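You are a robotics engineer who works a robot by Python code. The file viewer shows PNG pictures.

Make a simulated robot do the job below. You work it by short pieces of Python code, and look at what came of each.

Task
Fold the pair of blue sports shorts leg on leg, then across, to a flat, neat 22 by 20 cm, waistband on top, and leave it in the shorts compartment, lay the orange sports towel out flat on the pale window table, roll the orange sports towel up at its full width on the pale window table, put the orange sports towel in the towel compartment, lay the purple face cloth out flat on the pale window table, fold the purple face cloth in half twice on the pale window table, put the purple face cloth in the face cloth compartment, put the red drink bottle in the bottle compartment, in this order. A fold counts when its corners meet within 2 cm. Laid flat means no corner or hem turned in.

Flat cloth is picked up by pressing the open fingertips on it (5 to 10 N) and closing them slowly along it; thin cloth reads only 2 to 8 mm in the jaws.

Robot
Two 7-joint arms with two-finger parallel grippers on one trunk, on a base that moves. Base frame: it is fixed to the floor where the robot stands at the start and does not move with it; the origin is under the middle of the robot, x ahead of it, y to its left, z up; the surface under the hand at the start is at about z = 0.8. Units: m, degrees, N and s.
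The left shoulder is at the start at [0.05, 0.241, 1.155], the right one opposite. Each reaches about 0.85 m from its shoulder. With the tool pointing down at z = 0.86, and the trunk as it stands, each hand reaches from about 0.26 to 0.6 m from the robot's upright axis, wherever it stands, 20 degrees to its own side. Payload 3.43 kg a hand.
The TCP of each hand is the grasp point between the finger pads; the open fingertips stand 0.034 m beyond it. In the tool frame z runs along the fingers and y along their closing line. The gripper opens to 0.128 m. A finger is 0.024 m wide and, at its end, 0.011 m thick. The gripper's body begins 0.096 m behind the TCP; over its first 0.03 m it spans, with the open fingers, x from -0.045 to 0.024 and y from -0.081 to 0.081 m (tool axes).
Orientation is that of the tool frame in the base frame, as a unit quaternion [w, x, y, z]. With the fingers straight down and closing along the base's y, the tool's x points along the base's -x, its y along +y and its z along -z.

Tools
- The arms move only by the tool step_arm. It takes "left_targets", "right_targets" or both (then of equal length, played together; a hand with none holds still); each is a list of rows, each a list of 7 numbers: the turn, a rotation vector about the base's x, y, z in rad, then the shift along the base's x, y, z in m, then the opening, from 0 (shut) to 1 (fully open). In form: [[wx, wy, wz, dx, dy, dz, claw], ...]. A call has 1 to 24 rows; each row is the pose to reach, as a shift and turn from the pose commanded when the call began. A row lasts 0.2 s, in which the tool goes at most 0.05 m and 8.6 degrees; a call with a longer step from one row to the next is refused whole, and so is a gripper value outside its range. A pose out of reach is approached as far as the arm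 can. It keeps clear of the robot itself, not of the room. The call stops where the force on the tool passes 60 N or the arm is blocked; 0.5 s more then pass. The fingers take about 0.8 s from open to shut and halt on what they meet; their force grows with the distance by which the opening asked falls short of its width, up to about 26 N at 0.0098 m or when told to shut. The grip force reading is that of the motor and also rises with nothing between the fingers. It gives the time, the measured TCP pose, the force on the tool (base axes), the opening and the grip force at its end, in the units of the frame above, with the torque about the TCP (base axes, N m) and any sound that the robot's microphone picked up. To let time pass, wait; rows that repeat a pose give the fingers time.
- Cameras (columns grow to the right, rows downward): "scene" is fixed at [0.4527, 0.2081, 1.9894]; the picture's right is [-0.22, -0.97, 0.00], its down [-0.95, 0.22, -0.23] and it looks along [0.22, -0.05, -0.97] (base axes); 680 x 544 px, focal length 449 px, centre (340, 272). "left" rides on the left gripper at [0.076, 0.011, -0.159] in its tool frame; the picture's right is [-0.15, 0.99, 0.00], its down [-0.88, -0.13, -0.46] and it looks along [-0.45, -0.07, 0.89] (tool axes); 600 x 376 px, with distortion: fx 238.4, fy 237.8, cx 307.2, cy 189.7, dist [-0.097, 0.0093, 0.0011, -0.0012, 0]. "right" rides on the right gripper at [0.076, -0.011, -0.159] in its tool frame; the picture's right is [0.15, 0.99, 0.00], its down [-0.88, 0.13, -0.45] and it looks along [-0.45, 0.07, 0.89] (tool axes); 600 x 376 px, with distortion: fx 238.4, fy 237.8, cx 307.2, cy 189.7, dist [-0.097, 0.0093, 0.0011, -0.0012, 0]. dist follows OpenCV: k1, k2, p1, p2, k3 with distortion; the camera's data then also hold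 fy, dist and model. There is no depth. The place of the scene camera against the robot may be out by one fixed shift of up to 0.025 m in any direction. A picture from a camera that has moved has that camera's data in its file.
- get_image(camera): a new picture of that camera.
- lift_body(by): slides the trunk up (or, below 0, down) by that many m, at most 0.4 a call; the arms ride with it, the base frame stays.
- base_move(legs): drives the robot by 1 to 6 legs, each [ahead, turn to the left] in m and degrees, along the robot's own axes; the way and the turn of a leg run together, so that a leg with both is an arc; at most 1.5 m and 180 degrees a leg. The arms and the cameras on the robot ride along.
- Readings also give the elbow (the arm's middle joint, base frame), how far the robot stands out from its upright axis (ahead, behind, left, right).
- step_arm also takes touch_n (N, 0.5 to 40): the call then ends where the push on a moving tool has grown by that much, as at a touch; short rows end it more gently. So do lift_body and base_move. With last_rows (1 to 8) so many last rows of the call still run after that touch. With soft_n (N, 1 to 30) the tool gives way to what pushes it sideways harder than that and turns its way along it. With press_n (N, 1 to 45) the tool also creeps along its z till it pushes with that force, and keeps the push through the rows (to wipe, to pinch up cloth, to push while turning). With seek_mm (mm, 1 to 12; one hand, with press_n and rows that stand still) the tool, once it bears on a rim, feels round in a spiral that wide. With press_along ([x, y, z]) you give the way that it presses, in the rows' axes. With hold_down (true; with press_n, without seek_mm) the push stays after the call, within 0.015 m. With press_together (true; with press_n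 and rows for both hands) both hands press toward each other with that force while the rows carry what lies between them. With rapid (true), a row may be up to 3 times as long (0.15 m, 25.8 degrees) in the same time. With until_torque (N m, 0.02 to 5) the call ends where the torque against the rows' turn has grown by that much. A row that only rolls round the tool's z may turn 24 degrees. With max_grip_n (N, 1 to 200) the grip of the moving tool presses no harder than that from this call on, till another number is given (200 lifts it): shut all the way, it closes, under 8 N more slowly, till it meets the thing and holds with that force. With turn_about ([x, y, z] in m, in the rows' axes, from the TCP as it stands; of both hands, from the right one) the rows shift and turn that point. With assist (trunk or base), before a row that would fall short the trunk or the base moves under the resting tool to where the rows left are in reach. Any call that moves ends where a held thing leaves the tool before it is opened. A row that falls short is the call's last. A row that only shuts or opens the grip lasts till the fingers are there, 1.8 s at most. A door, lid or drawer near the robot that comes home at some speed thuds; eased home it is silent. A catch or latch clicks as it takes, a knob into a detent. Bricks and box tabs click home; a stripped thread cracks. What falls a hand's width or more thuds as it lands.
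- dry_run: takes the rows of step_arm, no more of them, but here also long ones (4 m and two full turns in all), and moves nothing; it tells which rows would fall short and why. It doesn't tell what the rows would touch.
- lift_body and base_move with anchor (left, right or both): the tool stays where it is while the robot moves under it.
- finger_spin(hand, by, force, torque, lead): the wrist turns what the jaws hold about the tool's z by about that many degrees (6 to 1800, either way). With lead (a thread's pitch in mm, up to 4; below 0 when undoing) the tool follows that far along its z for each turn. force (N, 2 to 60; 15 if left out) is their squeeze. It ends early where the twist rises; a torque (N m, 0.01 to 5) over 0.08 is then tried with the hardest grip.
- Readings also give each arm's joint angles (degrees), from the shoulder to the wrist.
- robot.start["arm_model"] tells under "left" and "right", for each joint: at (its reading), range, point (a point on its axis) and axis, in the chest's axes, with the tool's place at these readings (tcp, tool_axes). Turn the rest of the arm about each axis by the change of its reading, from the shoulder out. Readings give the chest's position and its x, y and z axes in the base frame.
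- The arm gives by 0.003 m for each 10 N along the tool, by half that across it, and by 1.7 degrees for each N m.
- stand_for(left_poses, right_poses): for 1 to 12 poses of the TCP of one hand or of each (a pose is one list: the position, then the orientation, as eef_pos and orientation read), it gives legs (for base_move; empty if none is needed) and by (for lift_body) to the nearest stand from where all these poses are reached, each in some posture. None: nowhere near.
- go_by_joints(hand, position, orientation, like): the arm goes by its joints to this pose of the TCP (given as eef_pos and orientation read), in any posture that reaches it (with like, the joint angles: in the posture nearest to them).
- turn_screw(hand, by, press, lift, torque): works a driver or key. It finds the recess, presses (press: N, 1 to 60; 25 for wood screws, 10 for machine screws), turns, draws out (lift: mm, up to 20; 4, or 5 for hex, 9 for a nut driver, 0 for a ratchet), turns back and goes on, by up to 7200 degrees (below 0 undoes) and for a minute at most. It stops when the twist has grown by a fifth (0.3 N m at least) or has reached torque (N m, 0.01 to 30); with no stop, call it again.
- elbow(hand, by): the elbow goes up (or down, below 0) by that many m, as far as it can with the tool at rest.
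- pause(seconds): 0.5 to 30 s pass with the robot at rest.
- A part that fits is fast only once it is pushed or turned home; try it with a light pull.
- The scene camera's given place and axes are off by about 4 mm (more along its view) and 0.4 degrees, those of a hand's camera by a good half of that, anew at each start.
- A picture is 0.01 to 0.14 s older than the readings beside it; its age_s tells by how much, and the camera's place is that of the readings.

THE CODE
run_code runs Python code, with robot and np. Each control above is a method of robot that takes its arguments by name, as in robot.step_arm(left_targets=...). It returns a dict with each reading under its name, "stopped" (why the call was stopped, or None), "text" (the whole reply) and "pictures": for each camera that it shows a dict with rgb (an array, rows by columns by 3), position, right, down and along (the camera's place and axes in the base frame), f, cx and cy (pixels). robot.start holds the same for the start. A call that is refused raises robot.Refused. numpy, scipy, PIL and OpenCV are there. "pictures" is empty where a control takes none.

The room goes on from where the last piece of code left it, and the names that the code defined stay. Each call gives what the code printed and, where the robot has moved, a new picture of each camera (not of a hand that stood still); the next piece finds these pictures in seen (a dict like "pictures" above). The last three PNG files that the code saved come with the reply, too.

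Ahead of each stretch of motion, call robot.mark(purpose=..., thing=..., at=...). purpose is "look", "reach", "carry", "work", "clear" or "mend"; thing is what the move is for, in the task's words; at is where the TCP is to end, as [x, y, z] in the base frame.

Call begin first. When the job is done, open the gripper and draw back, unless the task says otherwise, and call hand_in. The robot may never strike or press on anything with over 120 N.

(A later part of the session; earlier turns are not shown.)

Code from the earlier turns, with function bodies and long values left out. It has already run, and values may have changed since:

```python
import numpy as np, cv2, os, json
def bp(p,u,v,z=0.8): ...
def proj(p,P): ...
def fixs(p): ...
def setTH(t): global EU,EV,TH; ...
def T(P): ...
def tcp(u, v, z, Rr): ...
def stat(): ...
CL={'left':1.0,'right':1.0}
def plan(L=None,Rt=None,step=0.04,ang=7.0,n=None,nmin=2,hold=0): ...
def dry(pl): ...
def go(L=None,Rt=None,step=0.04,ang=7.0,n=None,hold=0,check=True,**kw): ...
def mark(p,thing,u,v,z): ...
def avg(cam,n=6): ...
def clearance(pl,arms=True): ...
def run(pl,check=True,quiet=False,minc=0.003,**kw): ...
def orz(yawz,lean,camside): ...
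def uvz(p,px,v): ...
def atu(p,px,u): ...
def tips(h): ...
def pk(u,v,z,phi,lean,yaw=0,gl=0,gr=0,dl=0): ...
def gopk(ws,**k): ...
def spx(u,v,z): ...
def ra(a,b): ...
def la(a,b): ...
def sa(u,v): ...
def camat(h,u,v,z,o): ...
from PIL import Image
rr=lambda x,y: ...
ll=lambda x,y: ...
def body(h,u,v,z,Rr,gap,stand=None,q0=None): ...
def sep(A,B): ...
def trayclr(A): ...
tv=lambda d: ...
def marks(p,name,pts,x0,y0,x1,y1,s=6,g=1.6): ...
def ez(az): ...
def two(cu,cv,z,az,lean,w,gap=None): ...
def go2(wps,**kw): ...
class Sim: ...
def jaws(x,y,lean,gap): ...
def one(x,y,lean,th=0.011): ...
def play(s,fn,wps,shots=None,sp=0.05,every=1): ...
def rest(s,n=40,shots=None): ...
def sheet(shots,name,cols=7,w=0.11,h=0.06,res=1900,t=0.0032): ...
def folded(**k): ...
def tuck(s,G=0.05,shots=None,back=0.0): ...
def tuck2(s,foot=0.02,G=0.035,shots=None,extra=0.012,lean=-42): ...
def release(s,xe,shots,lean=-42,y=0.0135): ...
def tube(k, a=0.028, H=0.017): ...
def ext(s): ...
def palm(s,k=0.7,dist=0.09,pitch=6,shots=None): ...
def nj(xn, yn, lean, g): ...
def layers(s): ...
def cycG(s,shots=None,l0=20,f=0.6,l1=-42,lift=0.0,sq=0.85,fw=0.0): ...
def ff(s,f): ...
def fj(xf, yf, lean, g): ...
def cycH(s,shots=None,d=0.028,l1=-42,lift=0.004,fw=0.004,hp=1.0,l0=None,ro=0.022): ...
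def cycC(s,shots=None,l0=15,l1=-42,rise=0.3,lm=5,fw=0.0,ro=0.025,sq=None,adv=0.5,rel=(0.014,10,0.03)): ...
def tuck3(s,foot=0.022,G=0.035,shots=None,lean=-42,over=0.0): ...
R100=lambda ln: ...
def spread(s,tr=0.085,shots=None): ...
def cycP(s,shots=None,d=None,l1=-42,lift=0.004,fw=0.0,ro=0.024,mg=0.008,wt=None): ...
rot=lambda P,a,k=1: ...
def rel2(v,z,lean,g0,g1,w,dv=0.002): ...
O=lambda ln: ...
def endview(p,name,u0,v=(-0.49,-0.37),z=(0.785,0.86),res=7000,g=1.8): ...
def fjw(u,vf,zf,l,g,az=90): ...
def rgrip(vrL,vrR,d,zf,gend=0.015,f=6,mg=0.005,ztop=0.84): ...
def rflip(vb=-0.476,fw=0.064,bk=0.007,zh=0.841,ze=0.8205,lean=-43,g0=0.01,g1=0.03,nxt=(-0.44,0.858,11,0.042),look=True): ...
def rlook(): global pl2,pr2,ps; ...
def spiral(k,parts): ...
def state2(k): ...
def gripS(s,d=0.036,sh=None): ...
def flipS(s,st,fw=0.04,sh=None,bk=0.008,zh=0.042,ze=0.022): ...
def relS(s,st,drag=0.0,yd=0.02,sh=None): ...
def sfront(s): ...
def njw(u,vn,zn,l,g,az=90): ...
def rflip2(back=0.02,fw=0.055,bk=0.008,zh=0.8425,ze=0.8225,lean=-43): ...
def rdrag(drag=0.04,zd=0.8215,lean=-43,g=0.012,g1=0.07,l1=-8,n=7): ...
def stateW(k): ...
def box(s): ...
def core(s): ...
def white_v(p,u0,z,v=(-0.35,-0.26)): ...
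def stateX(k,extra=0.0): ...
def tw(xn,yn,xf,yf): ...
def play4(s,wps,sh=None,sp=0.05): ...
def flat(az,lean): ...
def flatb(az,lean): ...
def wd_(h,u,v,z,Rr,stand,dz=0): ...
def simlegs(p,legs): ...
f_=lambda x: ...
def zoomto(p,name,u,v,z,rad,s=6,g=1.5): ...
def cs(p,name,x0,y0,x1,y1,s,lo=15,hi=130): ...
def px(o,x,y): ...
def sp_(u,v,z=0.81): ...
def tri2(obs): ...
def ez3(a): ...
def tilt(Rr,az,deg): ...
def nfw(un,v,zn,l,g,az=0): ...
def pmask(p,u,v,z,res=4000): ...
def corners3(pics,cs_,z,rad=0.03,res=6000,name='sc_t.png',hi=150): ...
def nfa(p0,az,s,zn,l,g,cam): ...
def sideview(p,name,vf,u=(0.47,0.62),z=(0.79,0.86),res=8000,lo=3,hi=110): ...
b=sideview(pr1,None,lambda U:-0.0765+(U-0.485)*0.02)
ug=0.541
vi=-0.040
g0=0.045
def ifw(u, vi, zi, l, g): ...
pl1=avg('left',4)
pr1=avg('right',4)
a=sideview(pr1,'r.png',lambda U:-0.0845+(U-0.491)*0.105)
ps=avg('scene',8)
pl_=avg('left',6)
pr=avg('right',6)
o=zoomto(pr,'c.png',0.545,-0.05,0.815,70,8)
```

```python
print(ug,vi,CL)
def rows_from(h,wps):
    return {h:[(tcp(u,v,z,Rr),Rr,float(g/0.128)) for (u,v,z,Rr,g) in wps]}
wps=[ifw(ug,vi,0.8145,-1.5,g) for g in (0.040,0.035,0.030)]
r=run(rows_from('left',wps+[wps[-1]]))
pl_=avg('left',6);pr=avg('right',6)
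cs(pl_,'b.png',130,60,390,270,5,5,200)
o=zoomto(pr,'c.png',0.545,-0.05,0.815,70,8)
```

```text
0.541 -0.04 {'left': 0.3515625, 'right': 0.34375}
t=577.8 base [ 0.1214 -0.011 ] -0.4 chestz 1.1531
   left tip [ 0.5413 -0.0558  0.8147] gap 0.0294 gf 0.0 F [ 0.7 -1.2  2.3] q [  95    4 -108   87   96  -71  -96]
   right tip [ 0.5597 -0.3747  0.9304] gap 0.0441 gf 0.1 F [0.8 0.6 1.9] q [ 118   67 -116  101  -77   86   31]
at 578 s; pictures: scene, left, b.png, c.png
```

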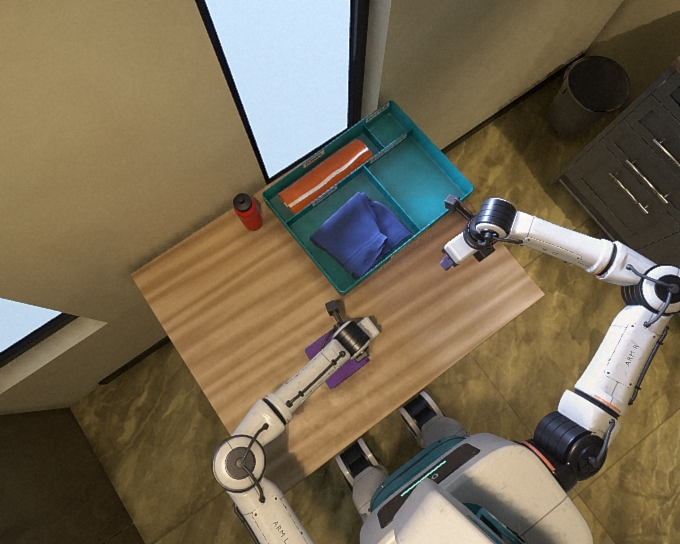

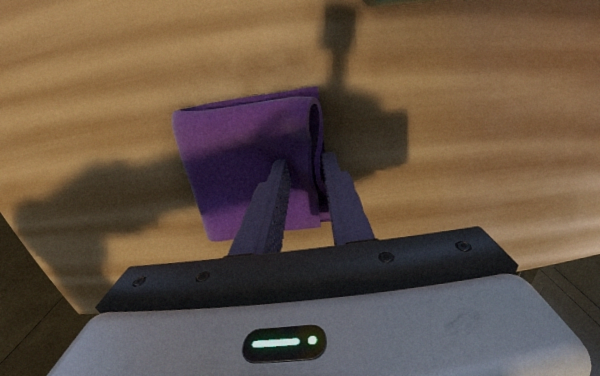

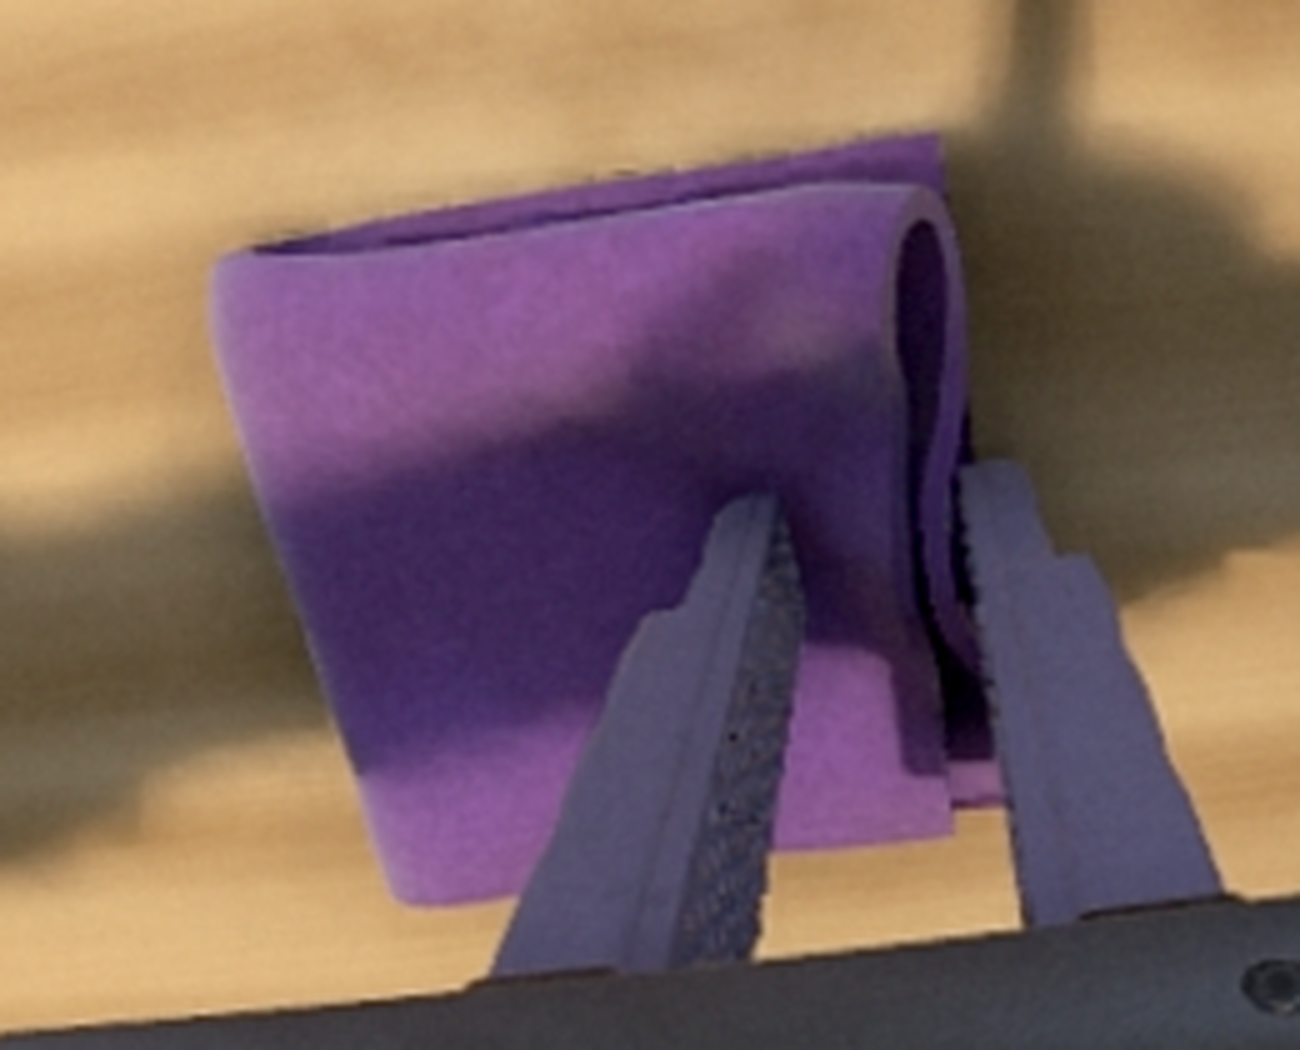

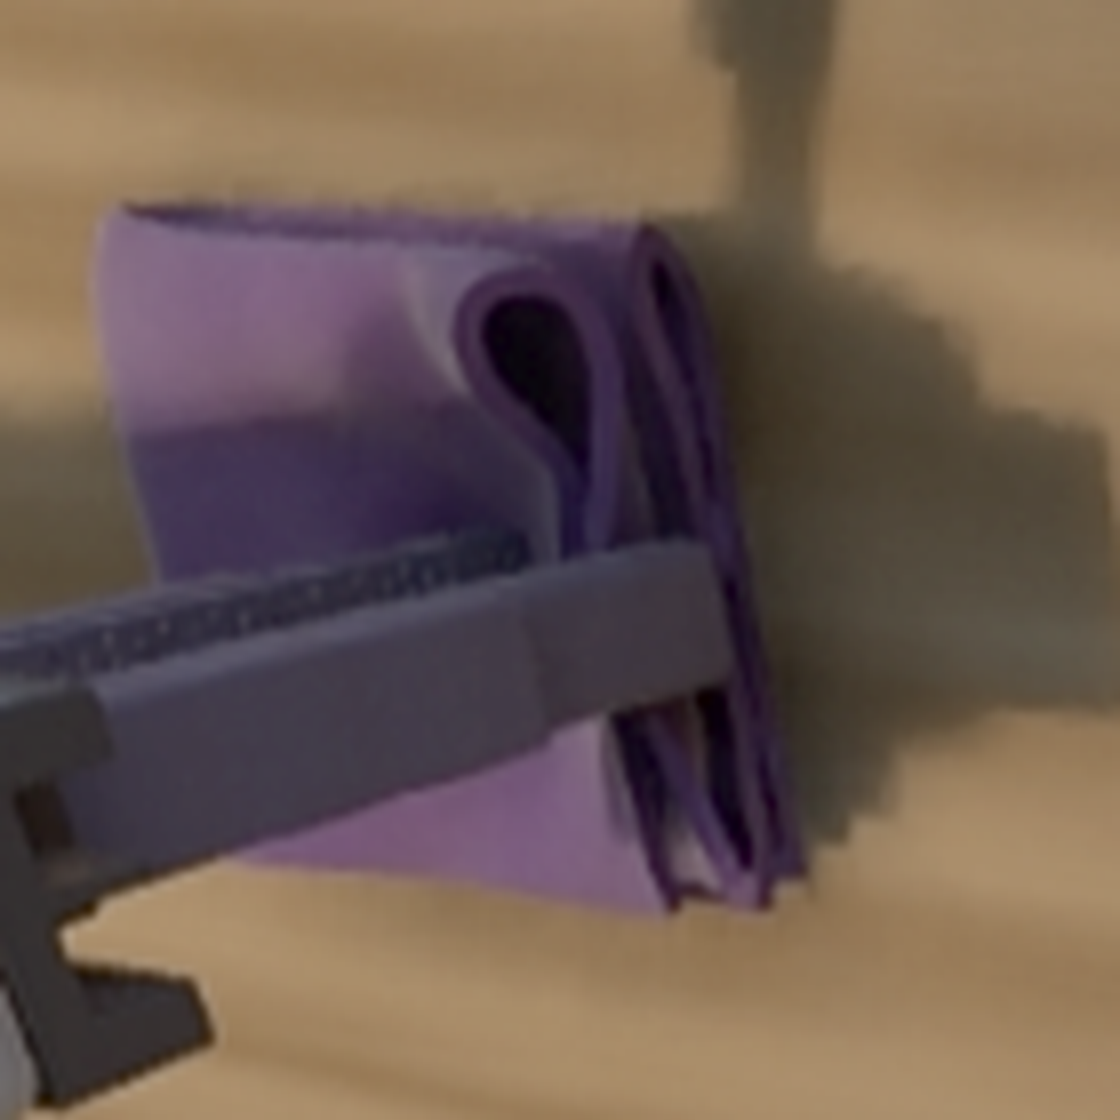

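```python
wps=[ifw(ug,vi,0.8145,-1.5,g) for g in (0.025,0.019,0.013)]
w=ifw(ug,vi,0.8145,-1.5,0.008);w0=w[:4]+(0.0,)
r=run(rows_from('left',wps+[w0,w0,w0]))
pl_=avg('left',6);pr=avg('right',6)
cs(pl_,'b.png',130,60,390,270,5,5,200)
o=zoomto(pr,'c.png',0.545,-0.05,0.815,70,8)
```

```text
t=579.1 base [ 0.1214 -0.011 ] -0.4 chestz 1.1516
   left tip [ 0.5415 -0.0435  0.8155] gap 0.0060 gf 15.9 F [ 0.4 -1.5  2.8] q [  96    6 -109   89   97  -70  -97]
   right tip [ 0.5598 -0.3746  0.9304] gap 0.0441 gf 0.1 F [0.3 0.9 1.4] q [ 118   67 -116  101  -77   86   31]
at 579 s; pictures: scene, left, b.png, c.png
```

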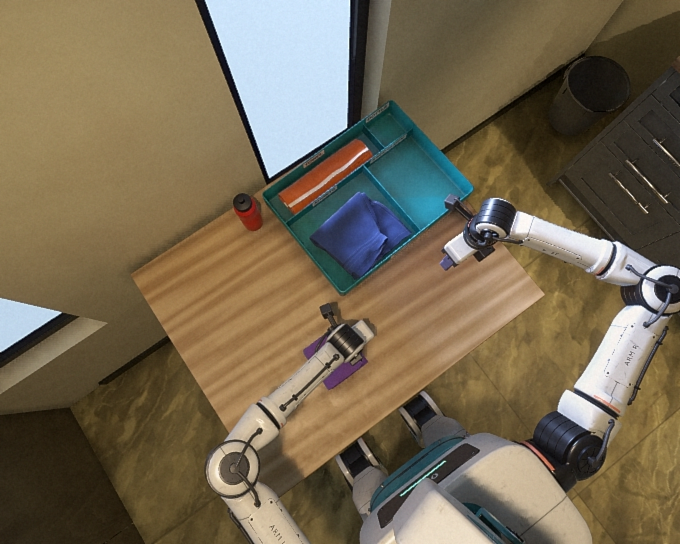

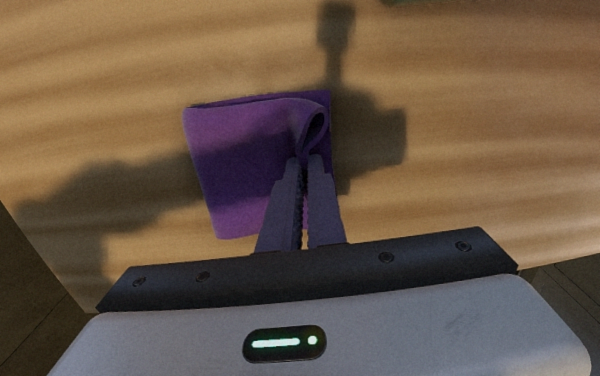

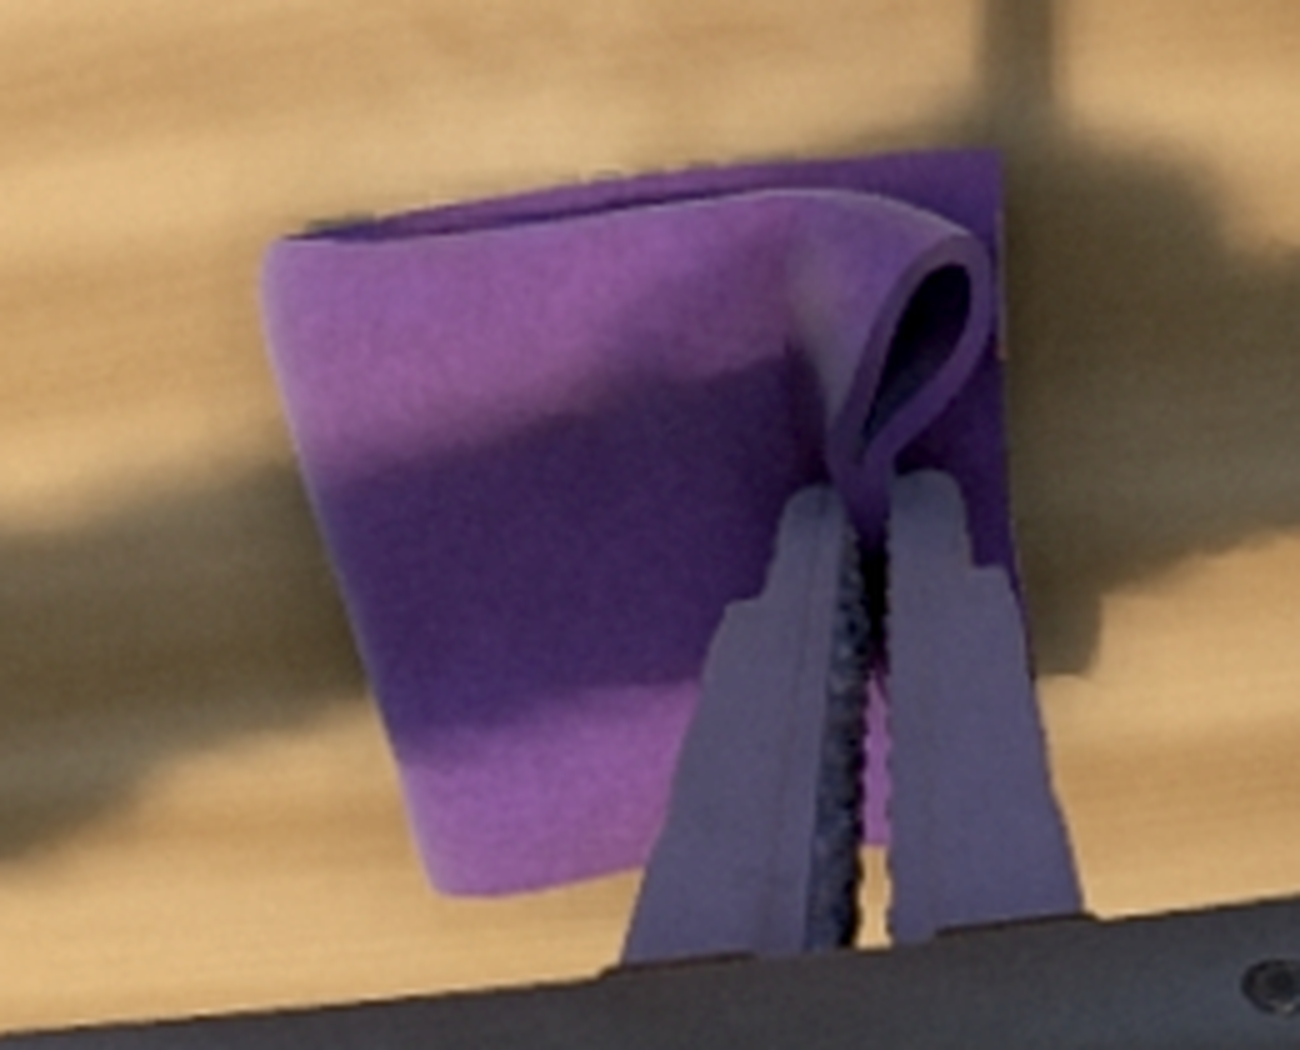

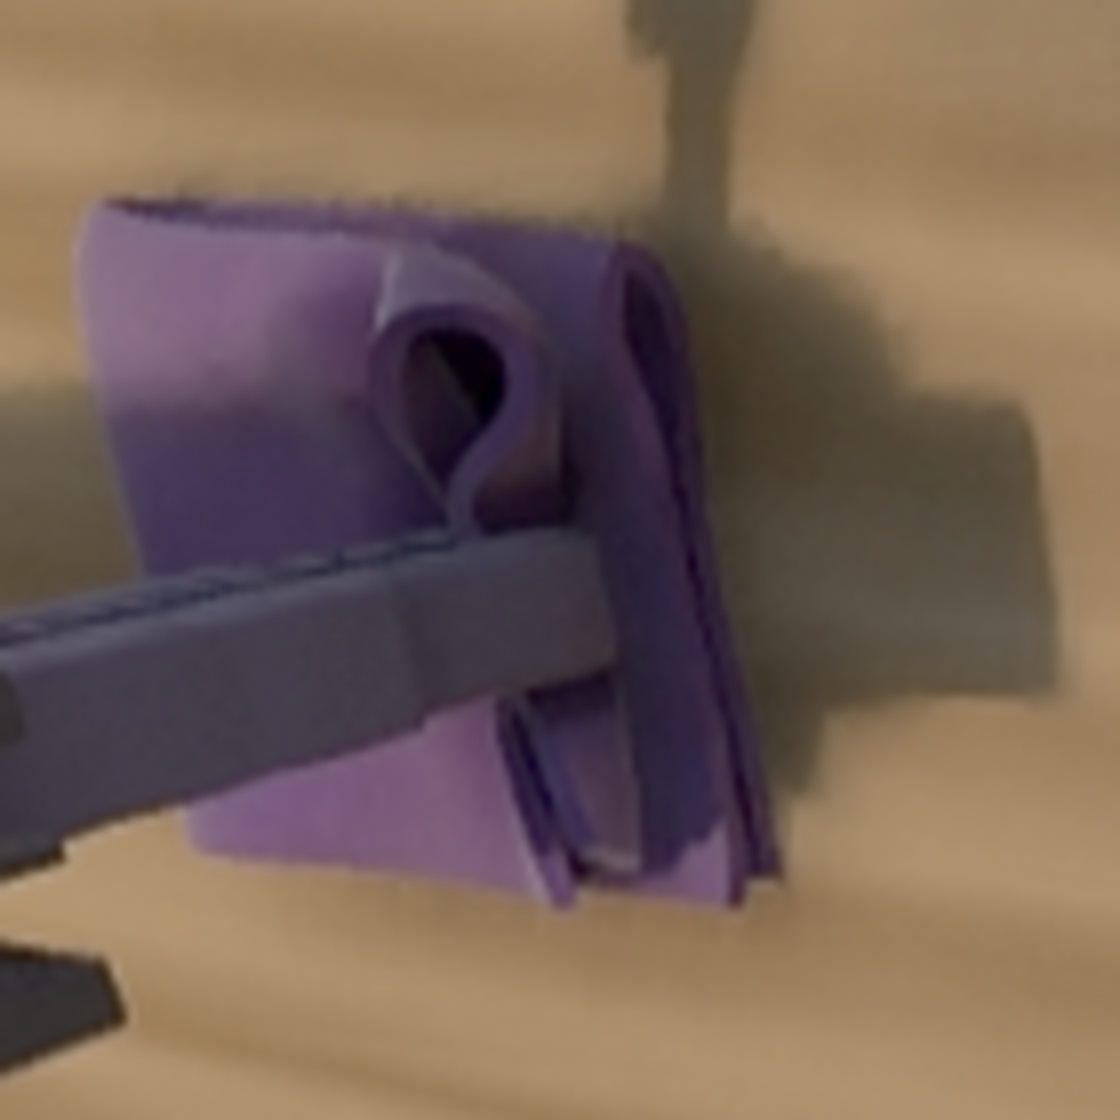

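```python
pl_=avg('left',16);pr=avg('right',16)
o1=cs(pl_,'b.png',270,85,345,190,11,5,90)
o2=cs(pr,'c.png',55,70,125,165,12,5,110)
```

```text
at 579 s; pictures: b.png, c.png
```

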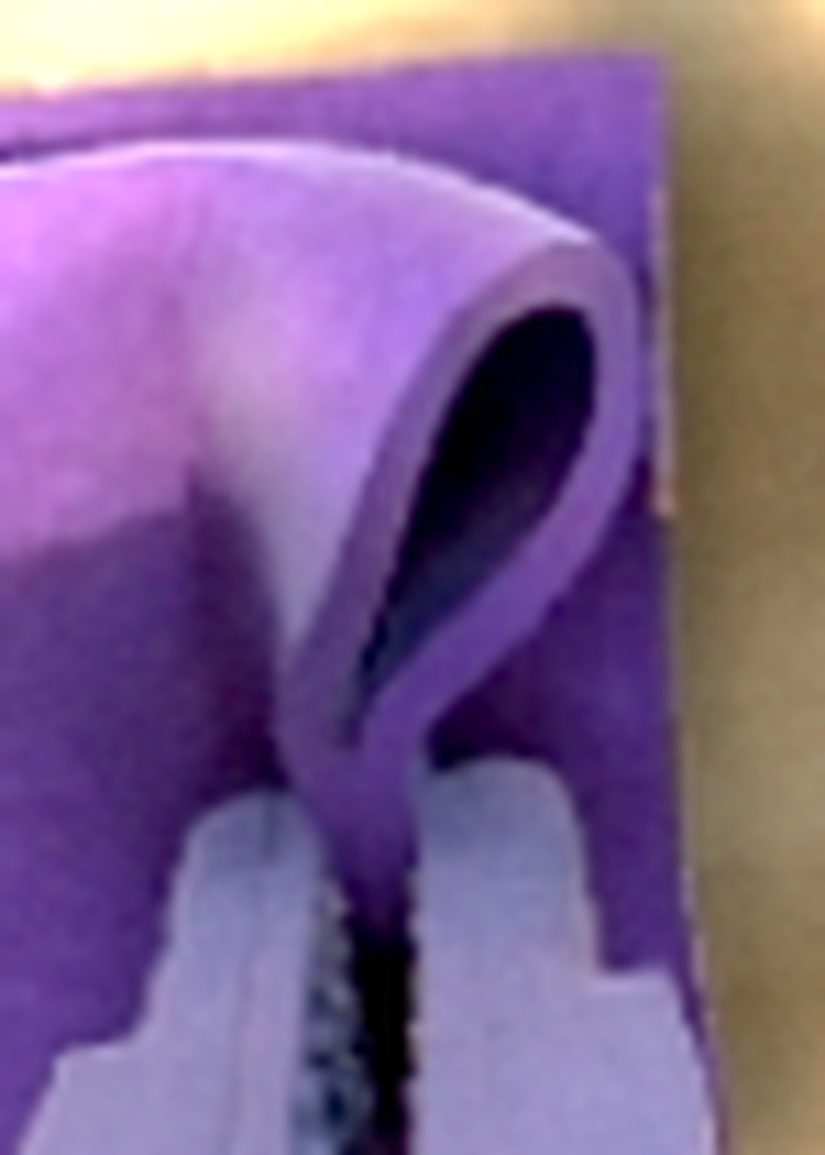

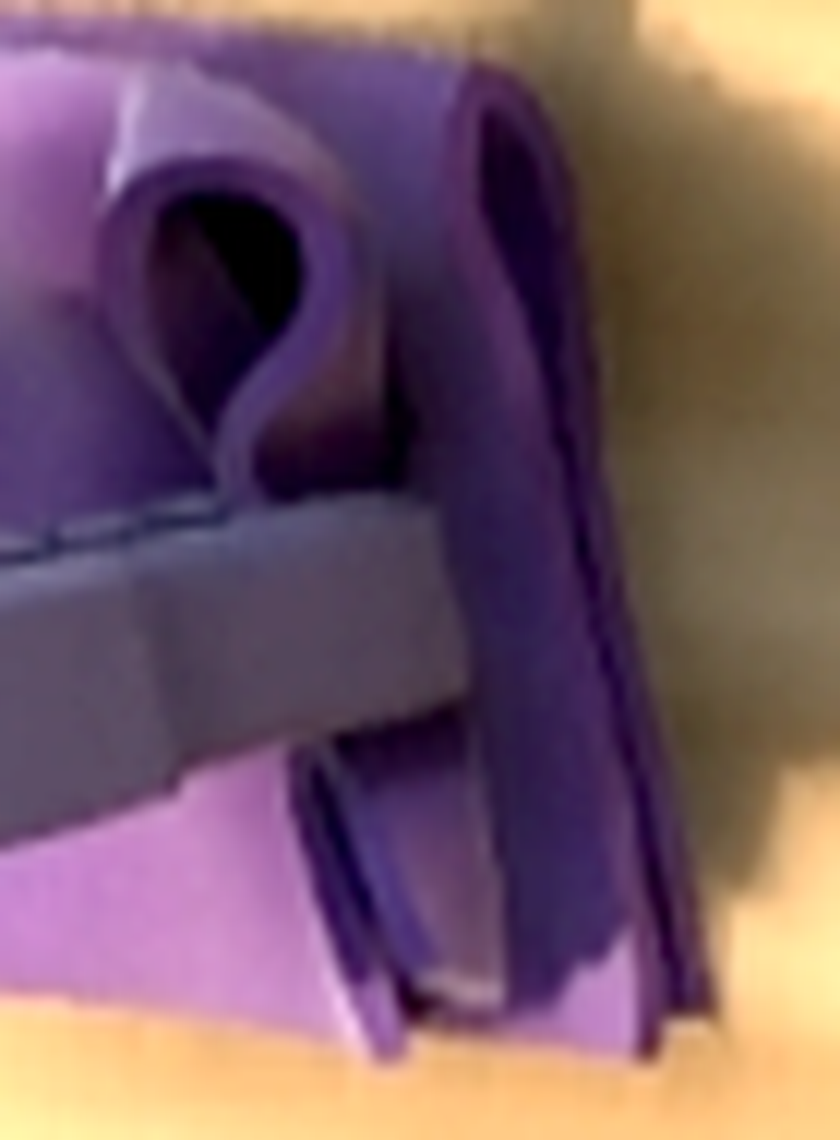

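```python
Rv=orz(92,0,-1)
mark('mend','purple face cloth',0.5415,0.005,0.965)
r=go(L=[(0.5415,-0.025,0.855,Rv,None),(0.5415,0.012,0.905,Rv,None),(0.5415,0.012,0.945,Rv,None),(0.5415,0.005,0.965,Rv,None)],step=0.02)
pl_=avg('left',8);pr=avg('right',8);ps=avg('scene',8)
cs(pl_,'b.png',170,60,420,270,5,5,200)
o2=cs(pr,'c.png',0,30,140,190,7,5,140)
```

```text
t=581.3 base [ 0.1214 -0.011 ] -0.4 chestz 1.1534
   left tip [0.5409 0.0047 0.9641] gap 0.0051 gf 26.2 F [ 0.2  1.2 -1.6] q [ 111   15 -100   94  110  -84 -101]
   right tip [ 0.5599 -0.3747  0.9303] gap 0.0441 gf 0.1 F [-0.2  0.1  0.7] q [ 118   67 -116  101  -77   86   31]
at 582 s; pictures: scene, left, b.png, c.png
```

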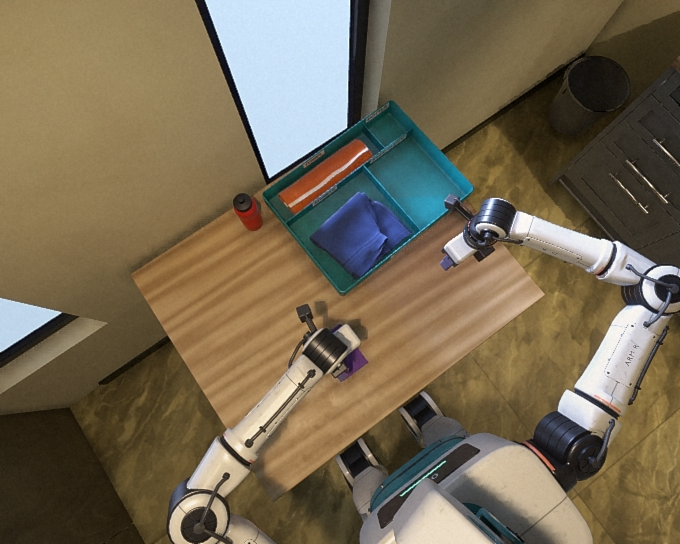

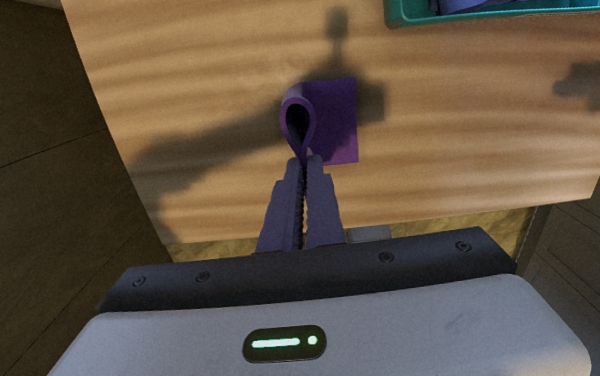

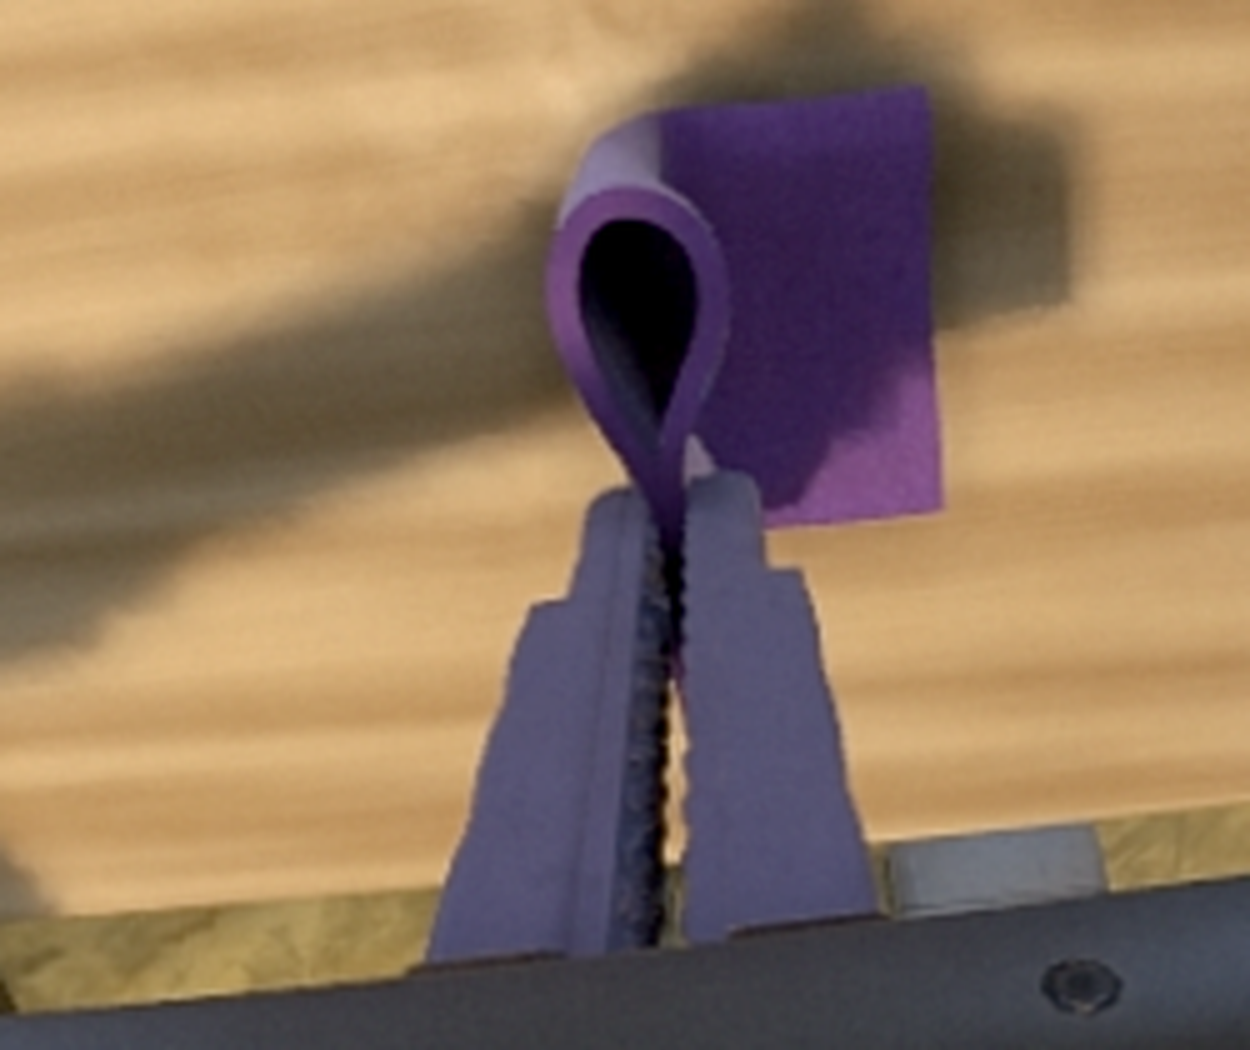

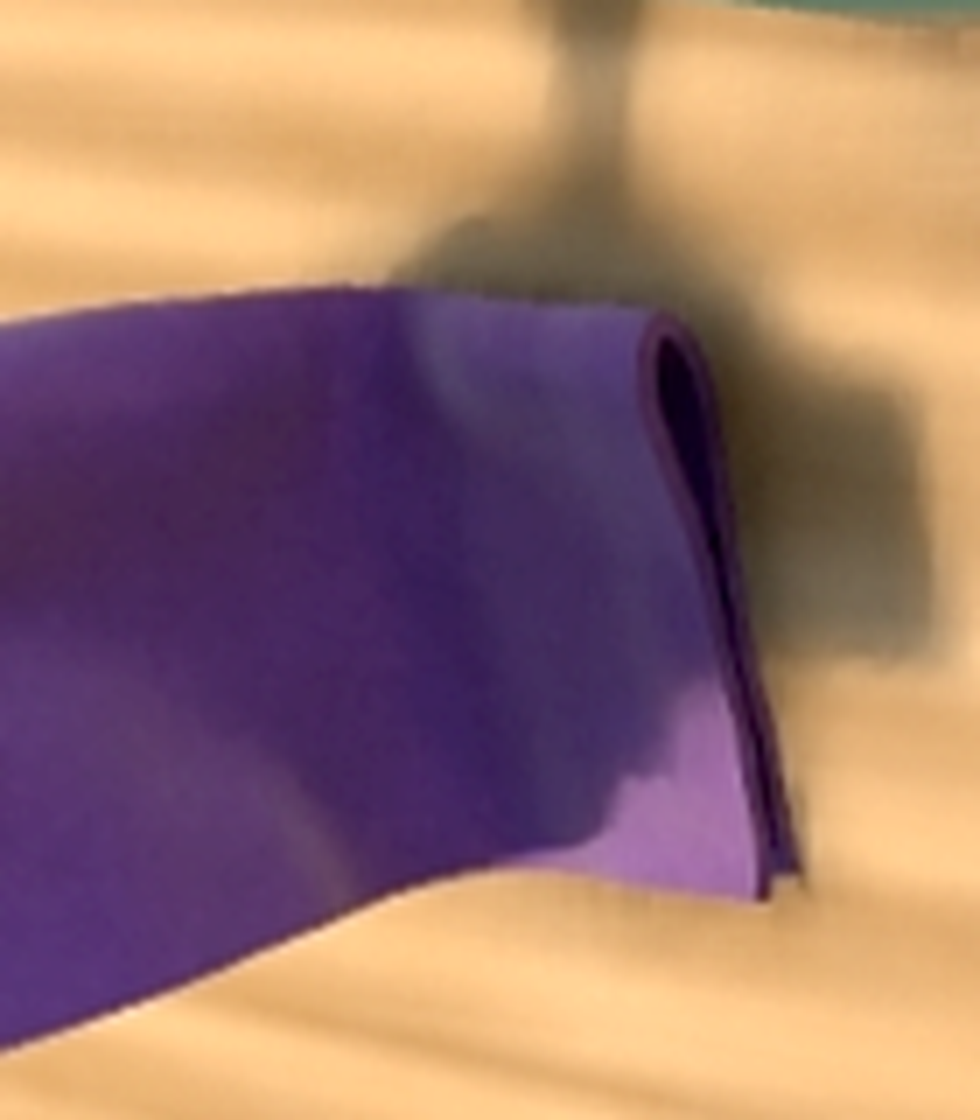

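```python
mark('mend','purple face cloth',0.5415,-0.018,0.994)
r=go(L=[(0.5415,-0.018,0.994,Rv,None)],step=0.015)
pl_=avg('left',8);pr=avg('right',8);ps=avg('scene',8)
cs(pl_,'b.png',170,60,420,270,5,5,200)
o2=cs(pr,'c.png',0,30,140,190,7,5,140)
```

```text
t=582.8 base [ 0.1214 -0.011 ] -0.4 chestz 1.1534
   left tip [ 0.5411 -0.0179  0.9938] gap 0.0051 gf 26.0 F [-0.3  2.4 -1.8] q [ 112   11  -97   90  112  -88 -101]
   right tip [ 0.5599 -0.3747  0.9303] gap 0.0441 gf 0.1 F [-0.1  0.   0.7] q [ 118   67 -116  101  -77   86   31]
at 584 s; pictures: scene, left, b.png, c.png
```

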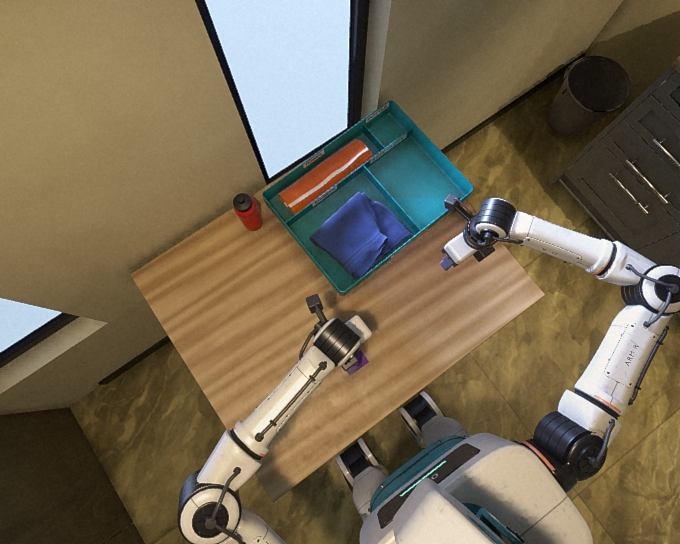

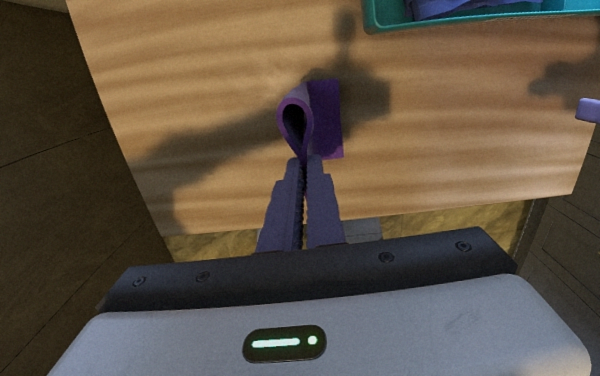

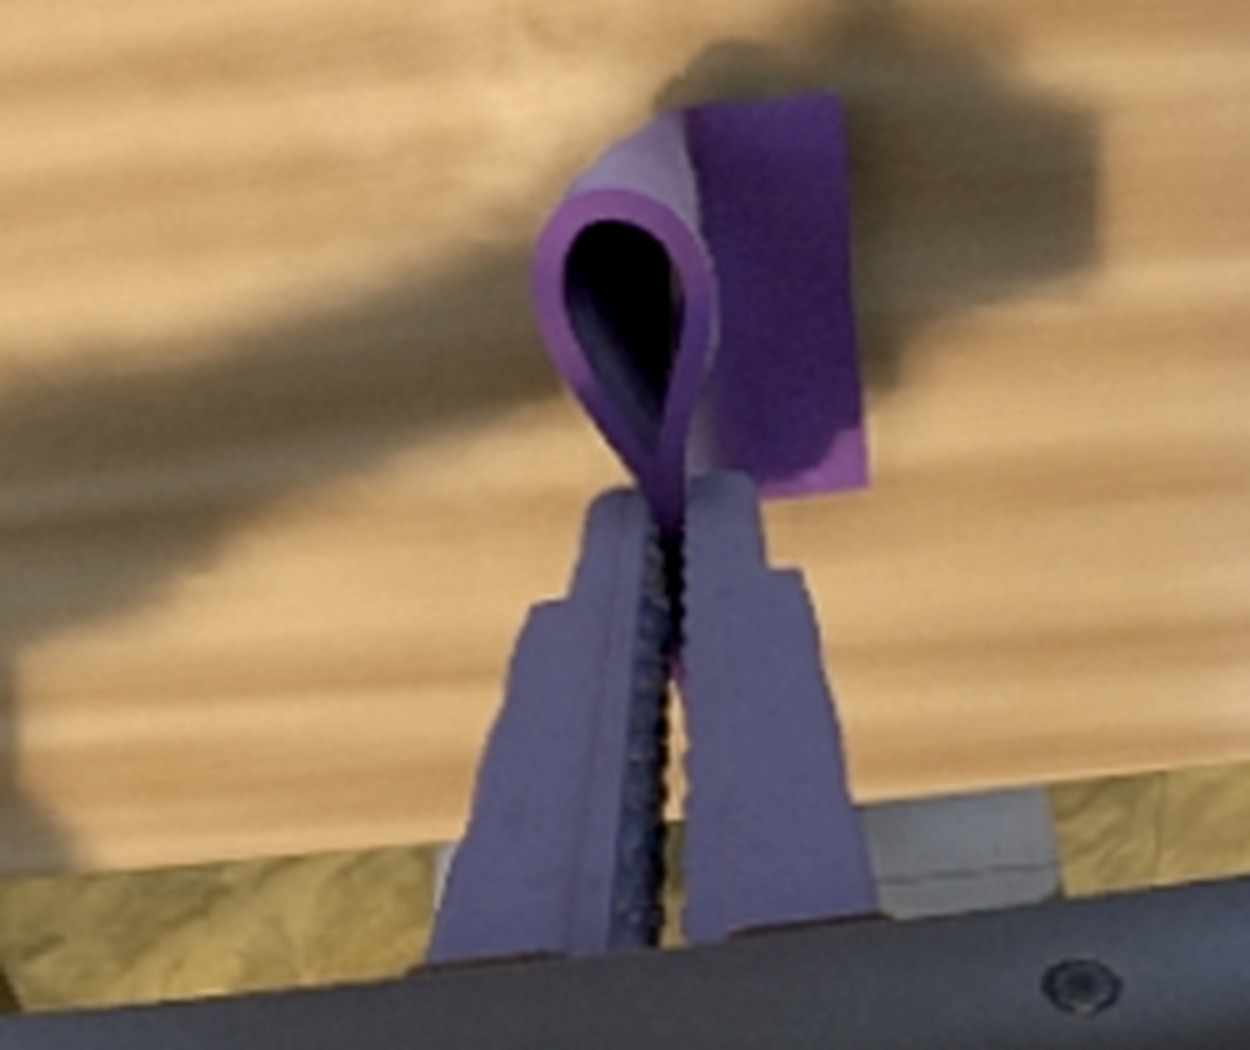

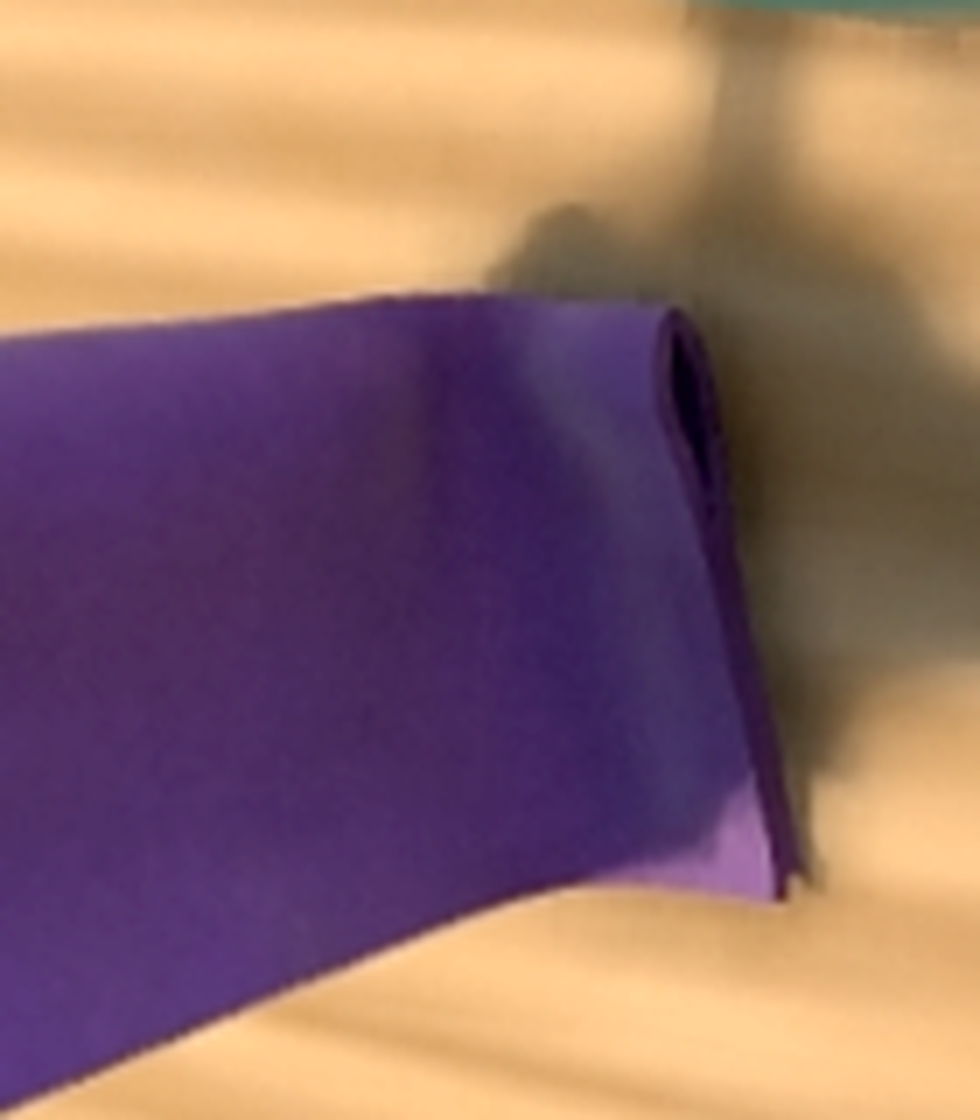

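```python
pr=avg('right',20);pl_=avg('left',20)
o2=cs(pr,'c.png',92,138,128,168,26,5,170)
o1=cs(pl_,'b.png',322,138,358,168,26,5,170)
im=ps['rgb'];o3=zoomto(ps,'a.png',0.50,-0.07,0.805,22,20)
print(o1,o2,o3)
```

```text
(322, 138, 26) (92, 138, 26) (342, 334, 20)
at 584 s; pictures: c.png, b.png, a.png
```

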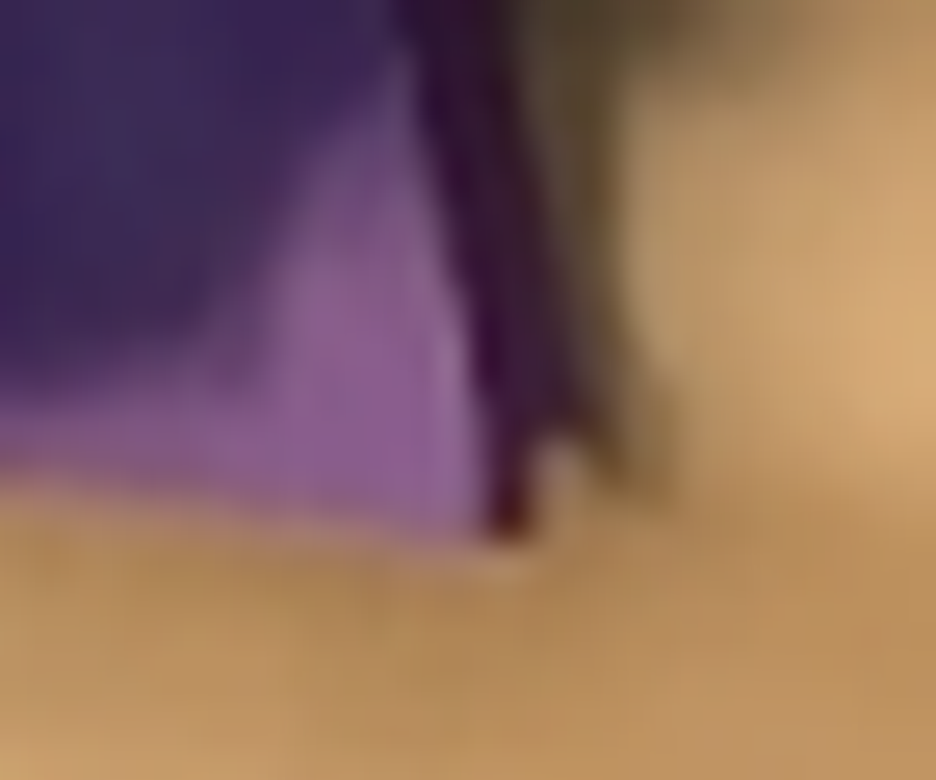

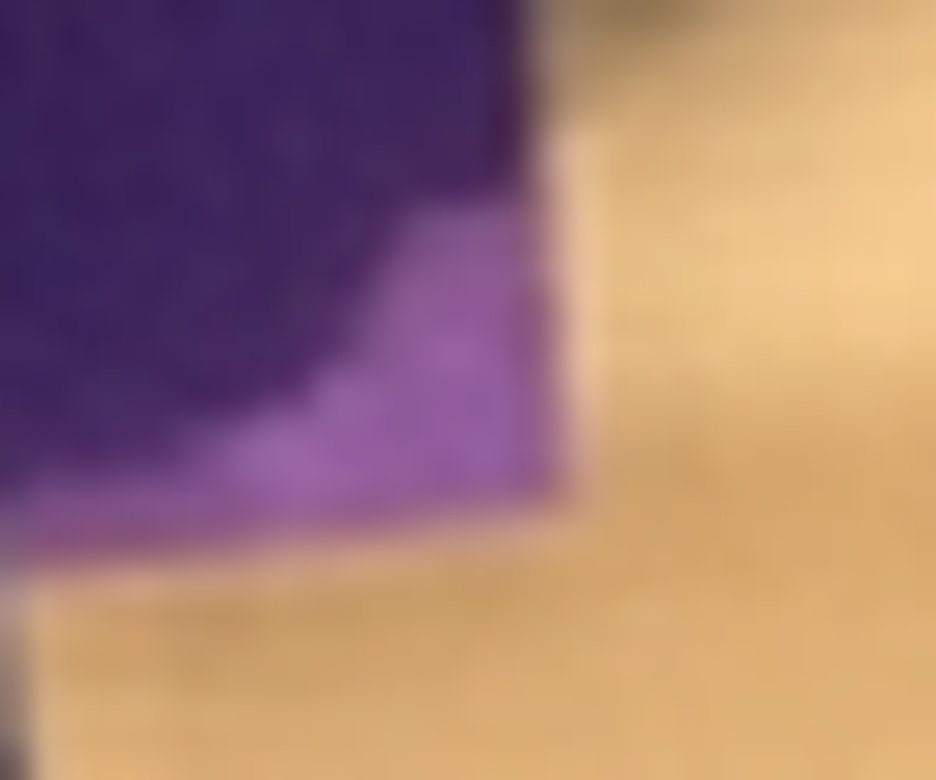

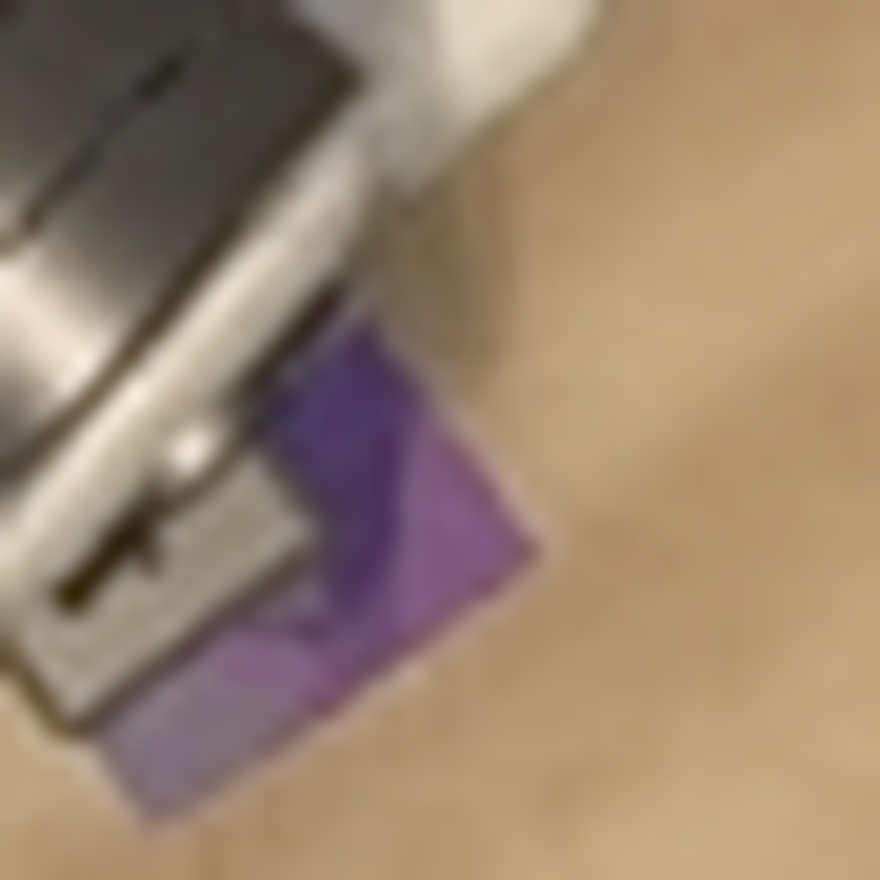

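```python
print('L2 top',tri2([(pr,px(o2,480,545)),(pl_,px(o1,570,508))]), tri2([(pr,px(o2,480,545)),(ps,px(o3,548,548))]))
for z in (0.8005,0.8015,0.803): print('L1 bottom',z,T(bp(pr,*px(o2,600,440),z)).round(4))
for z in (0.806,0.808,0.810): print('L2 bottom',z,T(bp(pr,*px(o2,532,545),z)).round(4))
# sensitivity
a=T(bp(pr,*px(o2,532,545),0.806));b=T(bp(pr,*px(o2,558,545),0.806));print('per px',b-a)
for l in (25,30,35,40,45):
    Rr=orz(92,l,-1)
    print(l,dry(plan(L=[(0.5415,-0.018,0.99,Rr,None)]))[:200])
```

```text
L2 top (array([ 0.4814, -0.0716,  0.8122]), [0.0005, 0.0005]) (array([ 0.483 , -0.0727,  0.814 ]), [0.0013, 0.0013])
L1 bottom 0.8005 [ 0.4834 -0.0704  0.8005]
L1 bottom 0.8015 [ 0.4839 -0.0714  0.8015]
L1 bottom 0.803 [ 0.4846 -0.0728  0.803 ]
L2 bottom 0.806 [ 0.4784 -0.0692  0.806 ]
L2 bottom 0.808 [ 0.4793 -0.0711  0.808 ]
L2 bottom 0.81 [ 0.4803 -0.0731  0.81  ]
per px [ 0.0003 -0.0019  0.    ]
25 every row is in reach
30 every row is in reach
35 left hand would fall short: row 5 (row 5: the arm would meet the robot's body; short by 0.003 m and 5.0 degrees; no clear posture reaches the last pose from here; it does with the base 0.1 m ahead and
40 left hand would fall short: row 5, 6 (row 5: the arm would meet the robot's body; short by 0.002 m and 3.0 degrees; no clear posture reaches the last pose from here; it does with the tool turned by [-
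45 left hand would fall short: row 6, 7 (row 6: the arm would meet the robot's body; short by 0.005 m and 8.0 degrees; no clear posture reaches the last pose from here; it does with the tool turned by [-
at 584 s; pictures: scene
```

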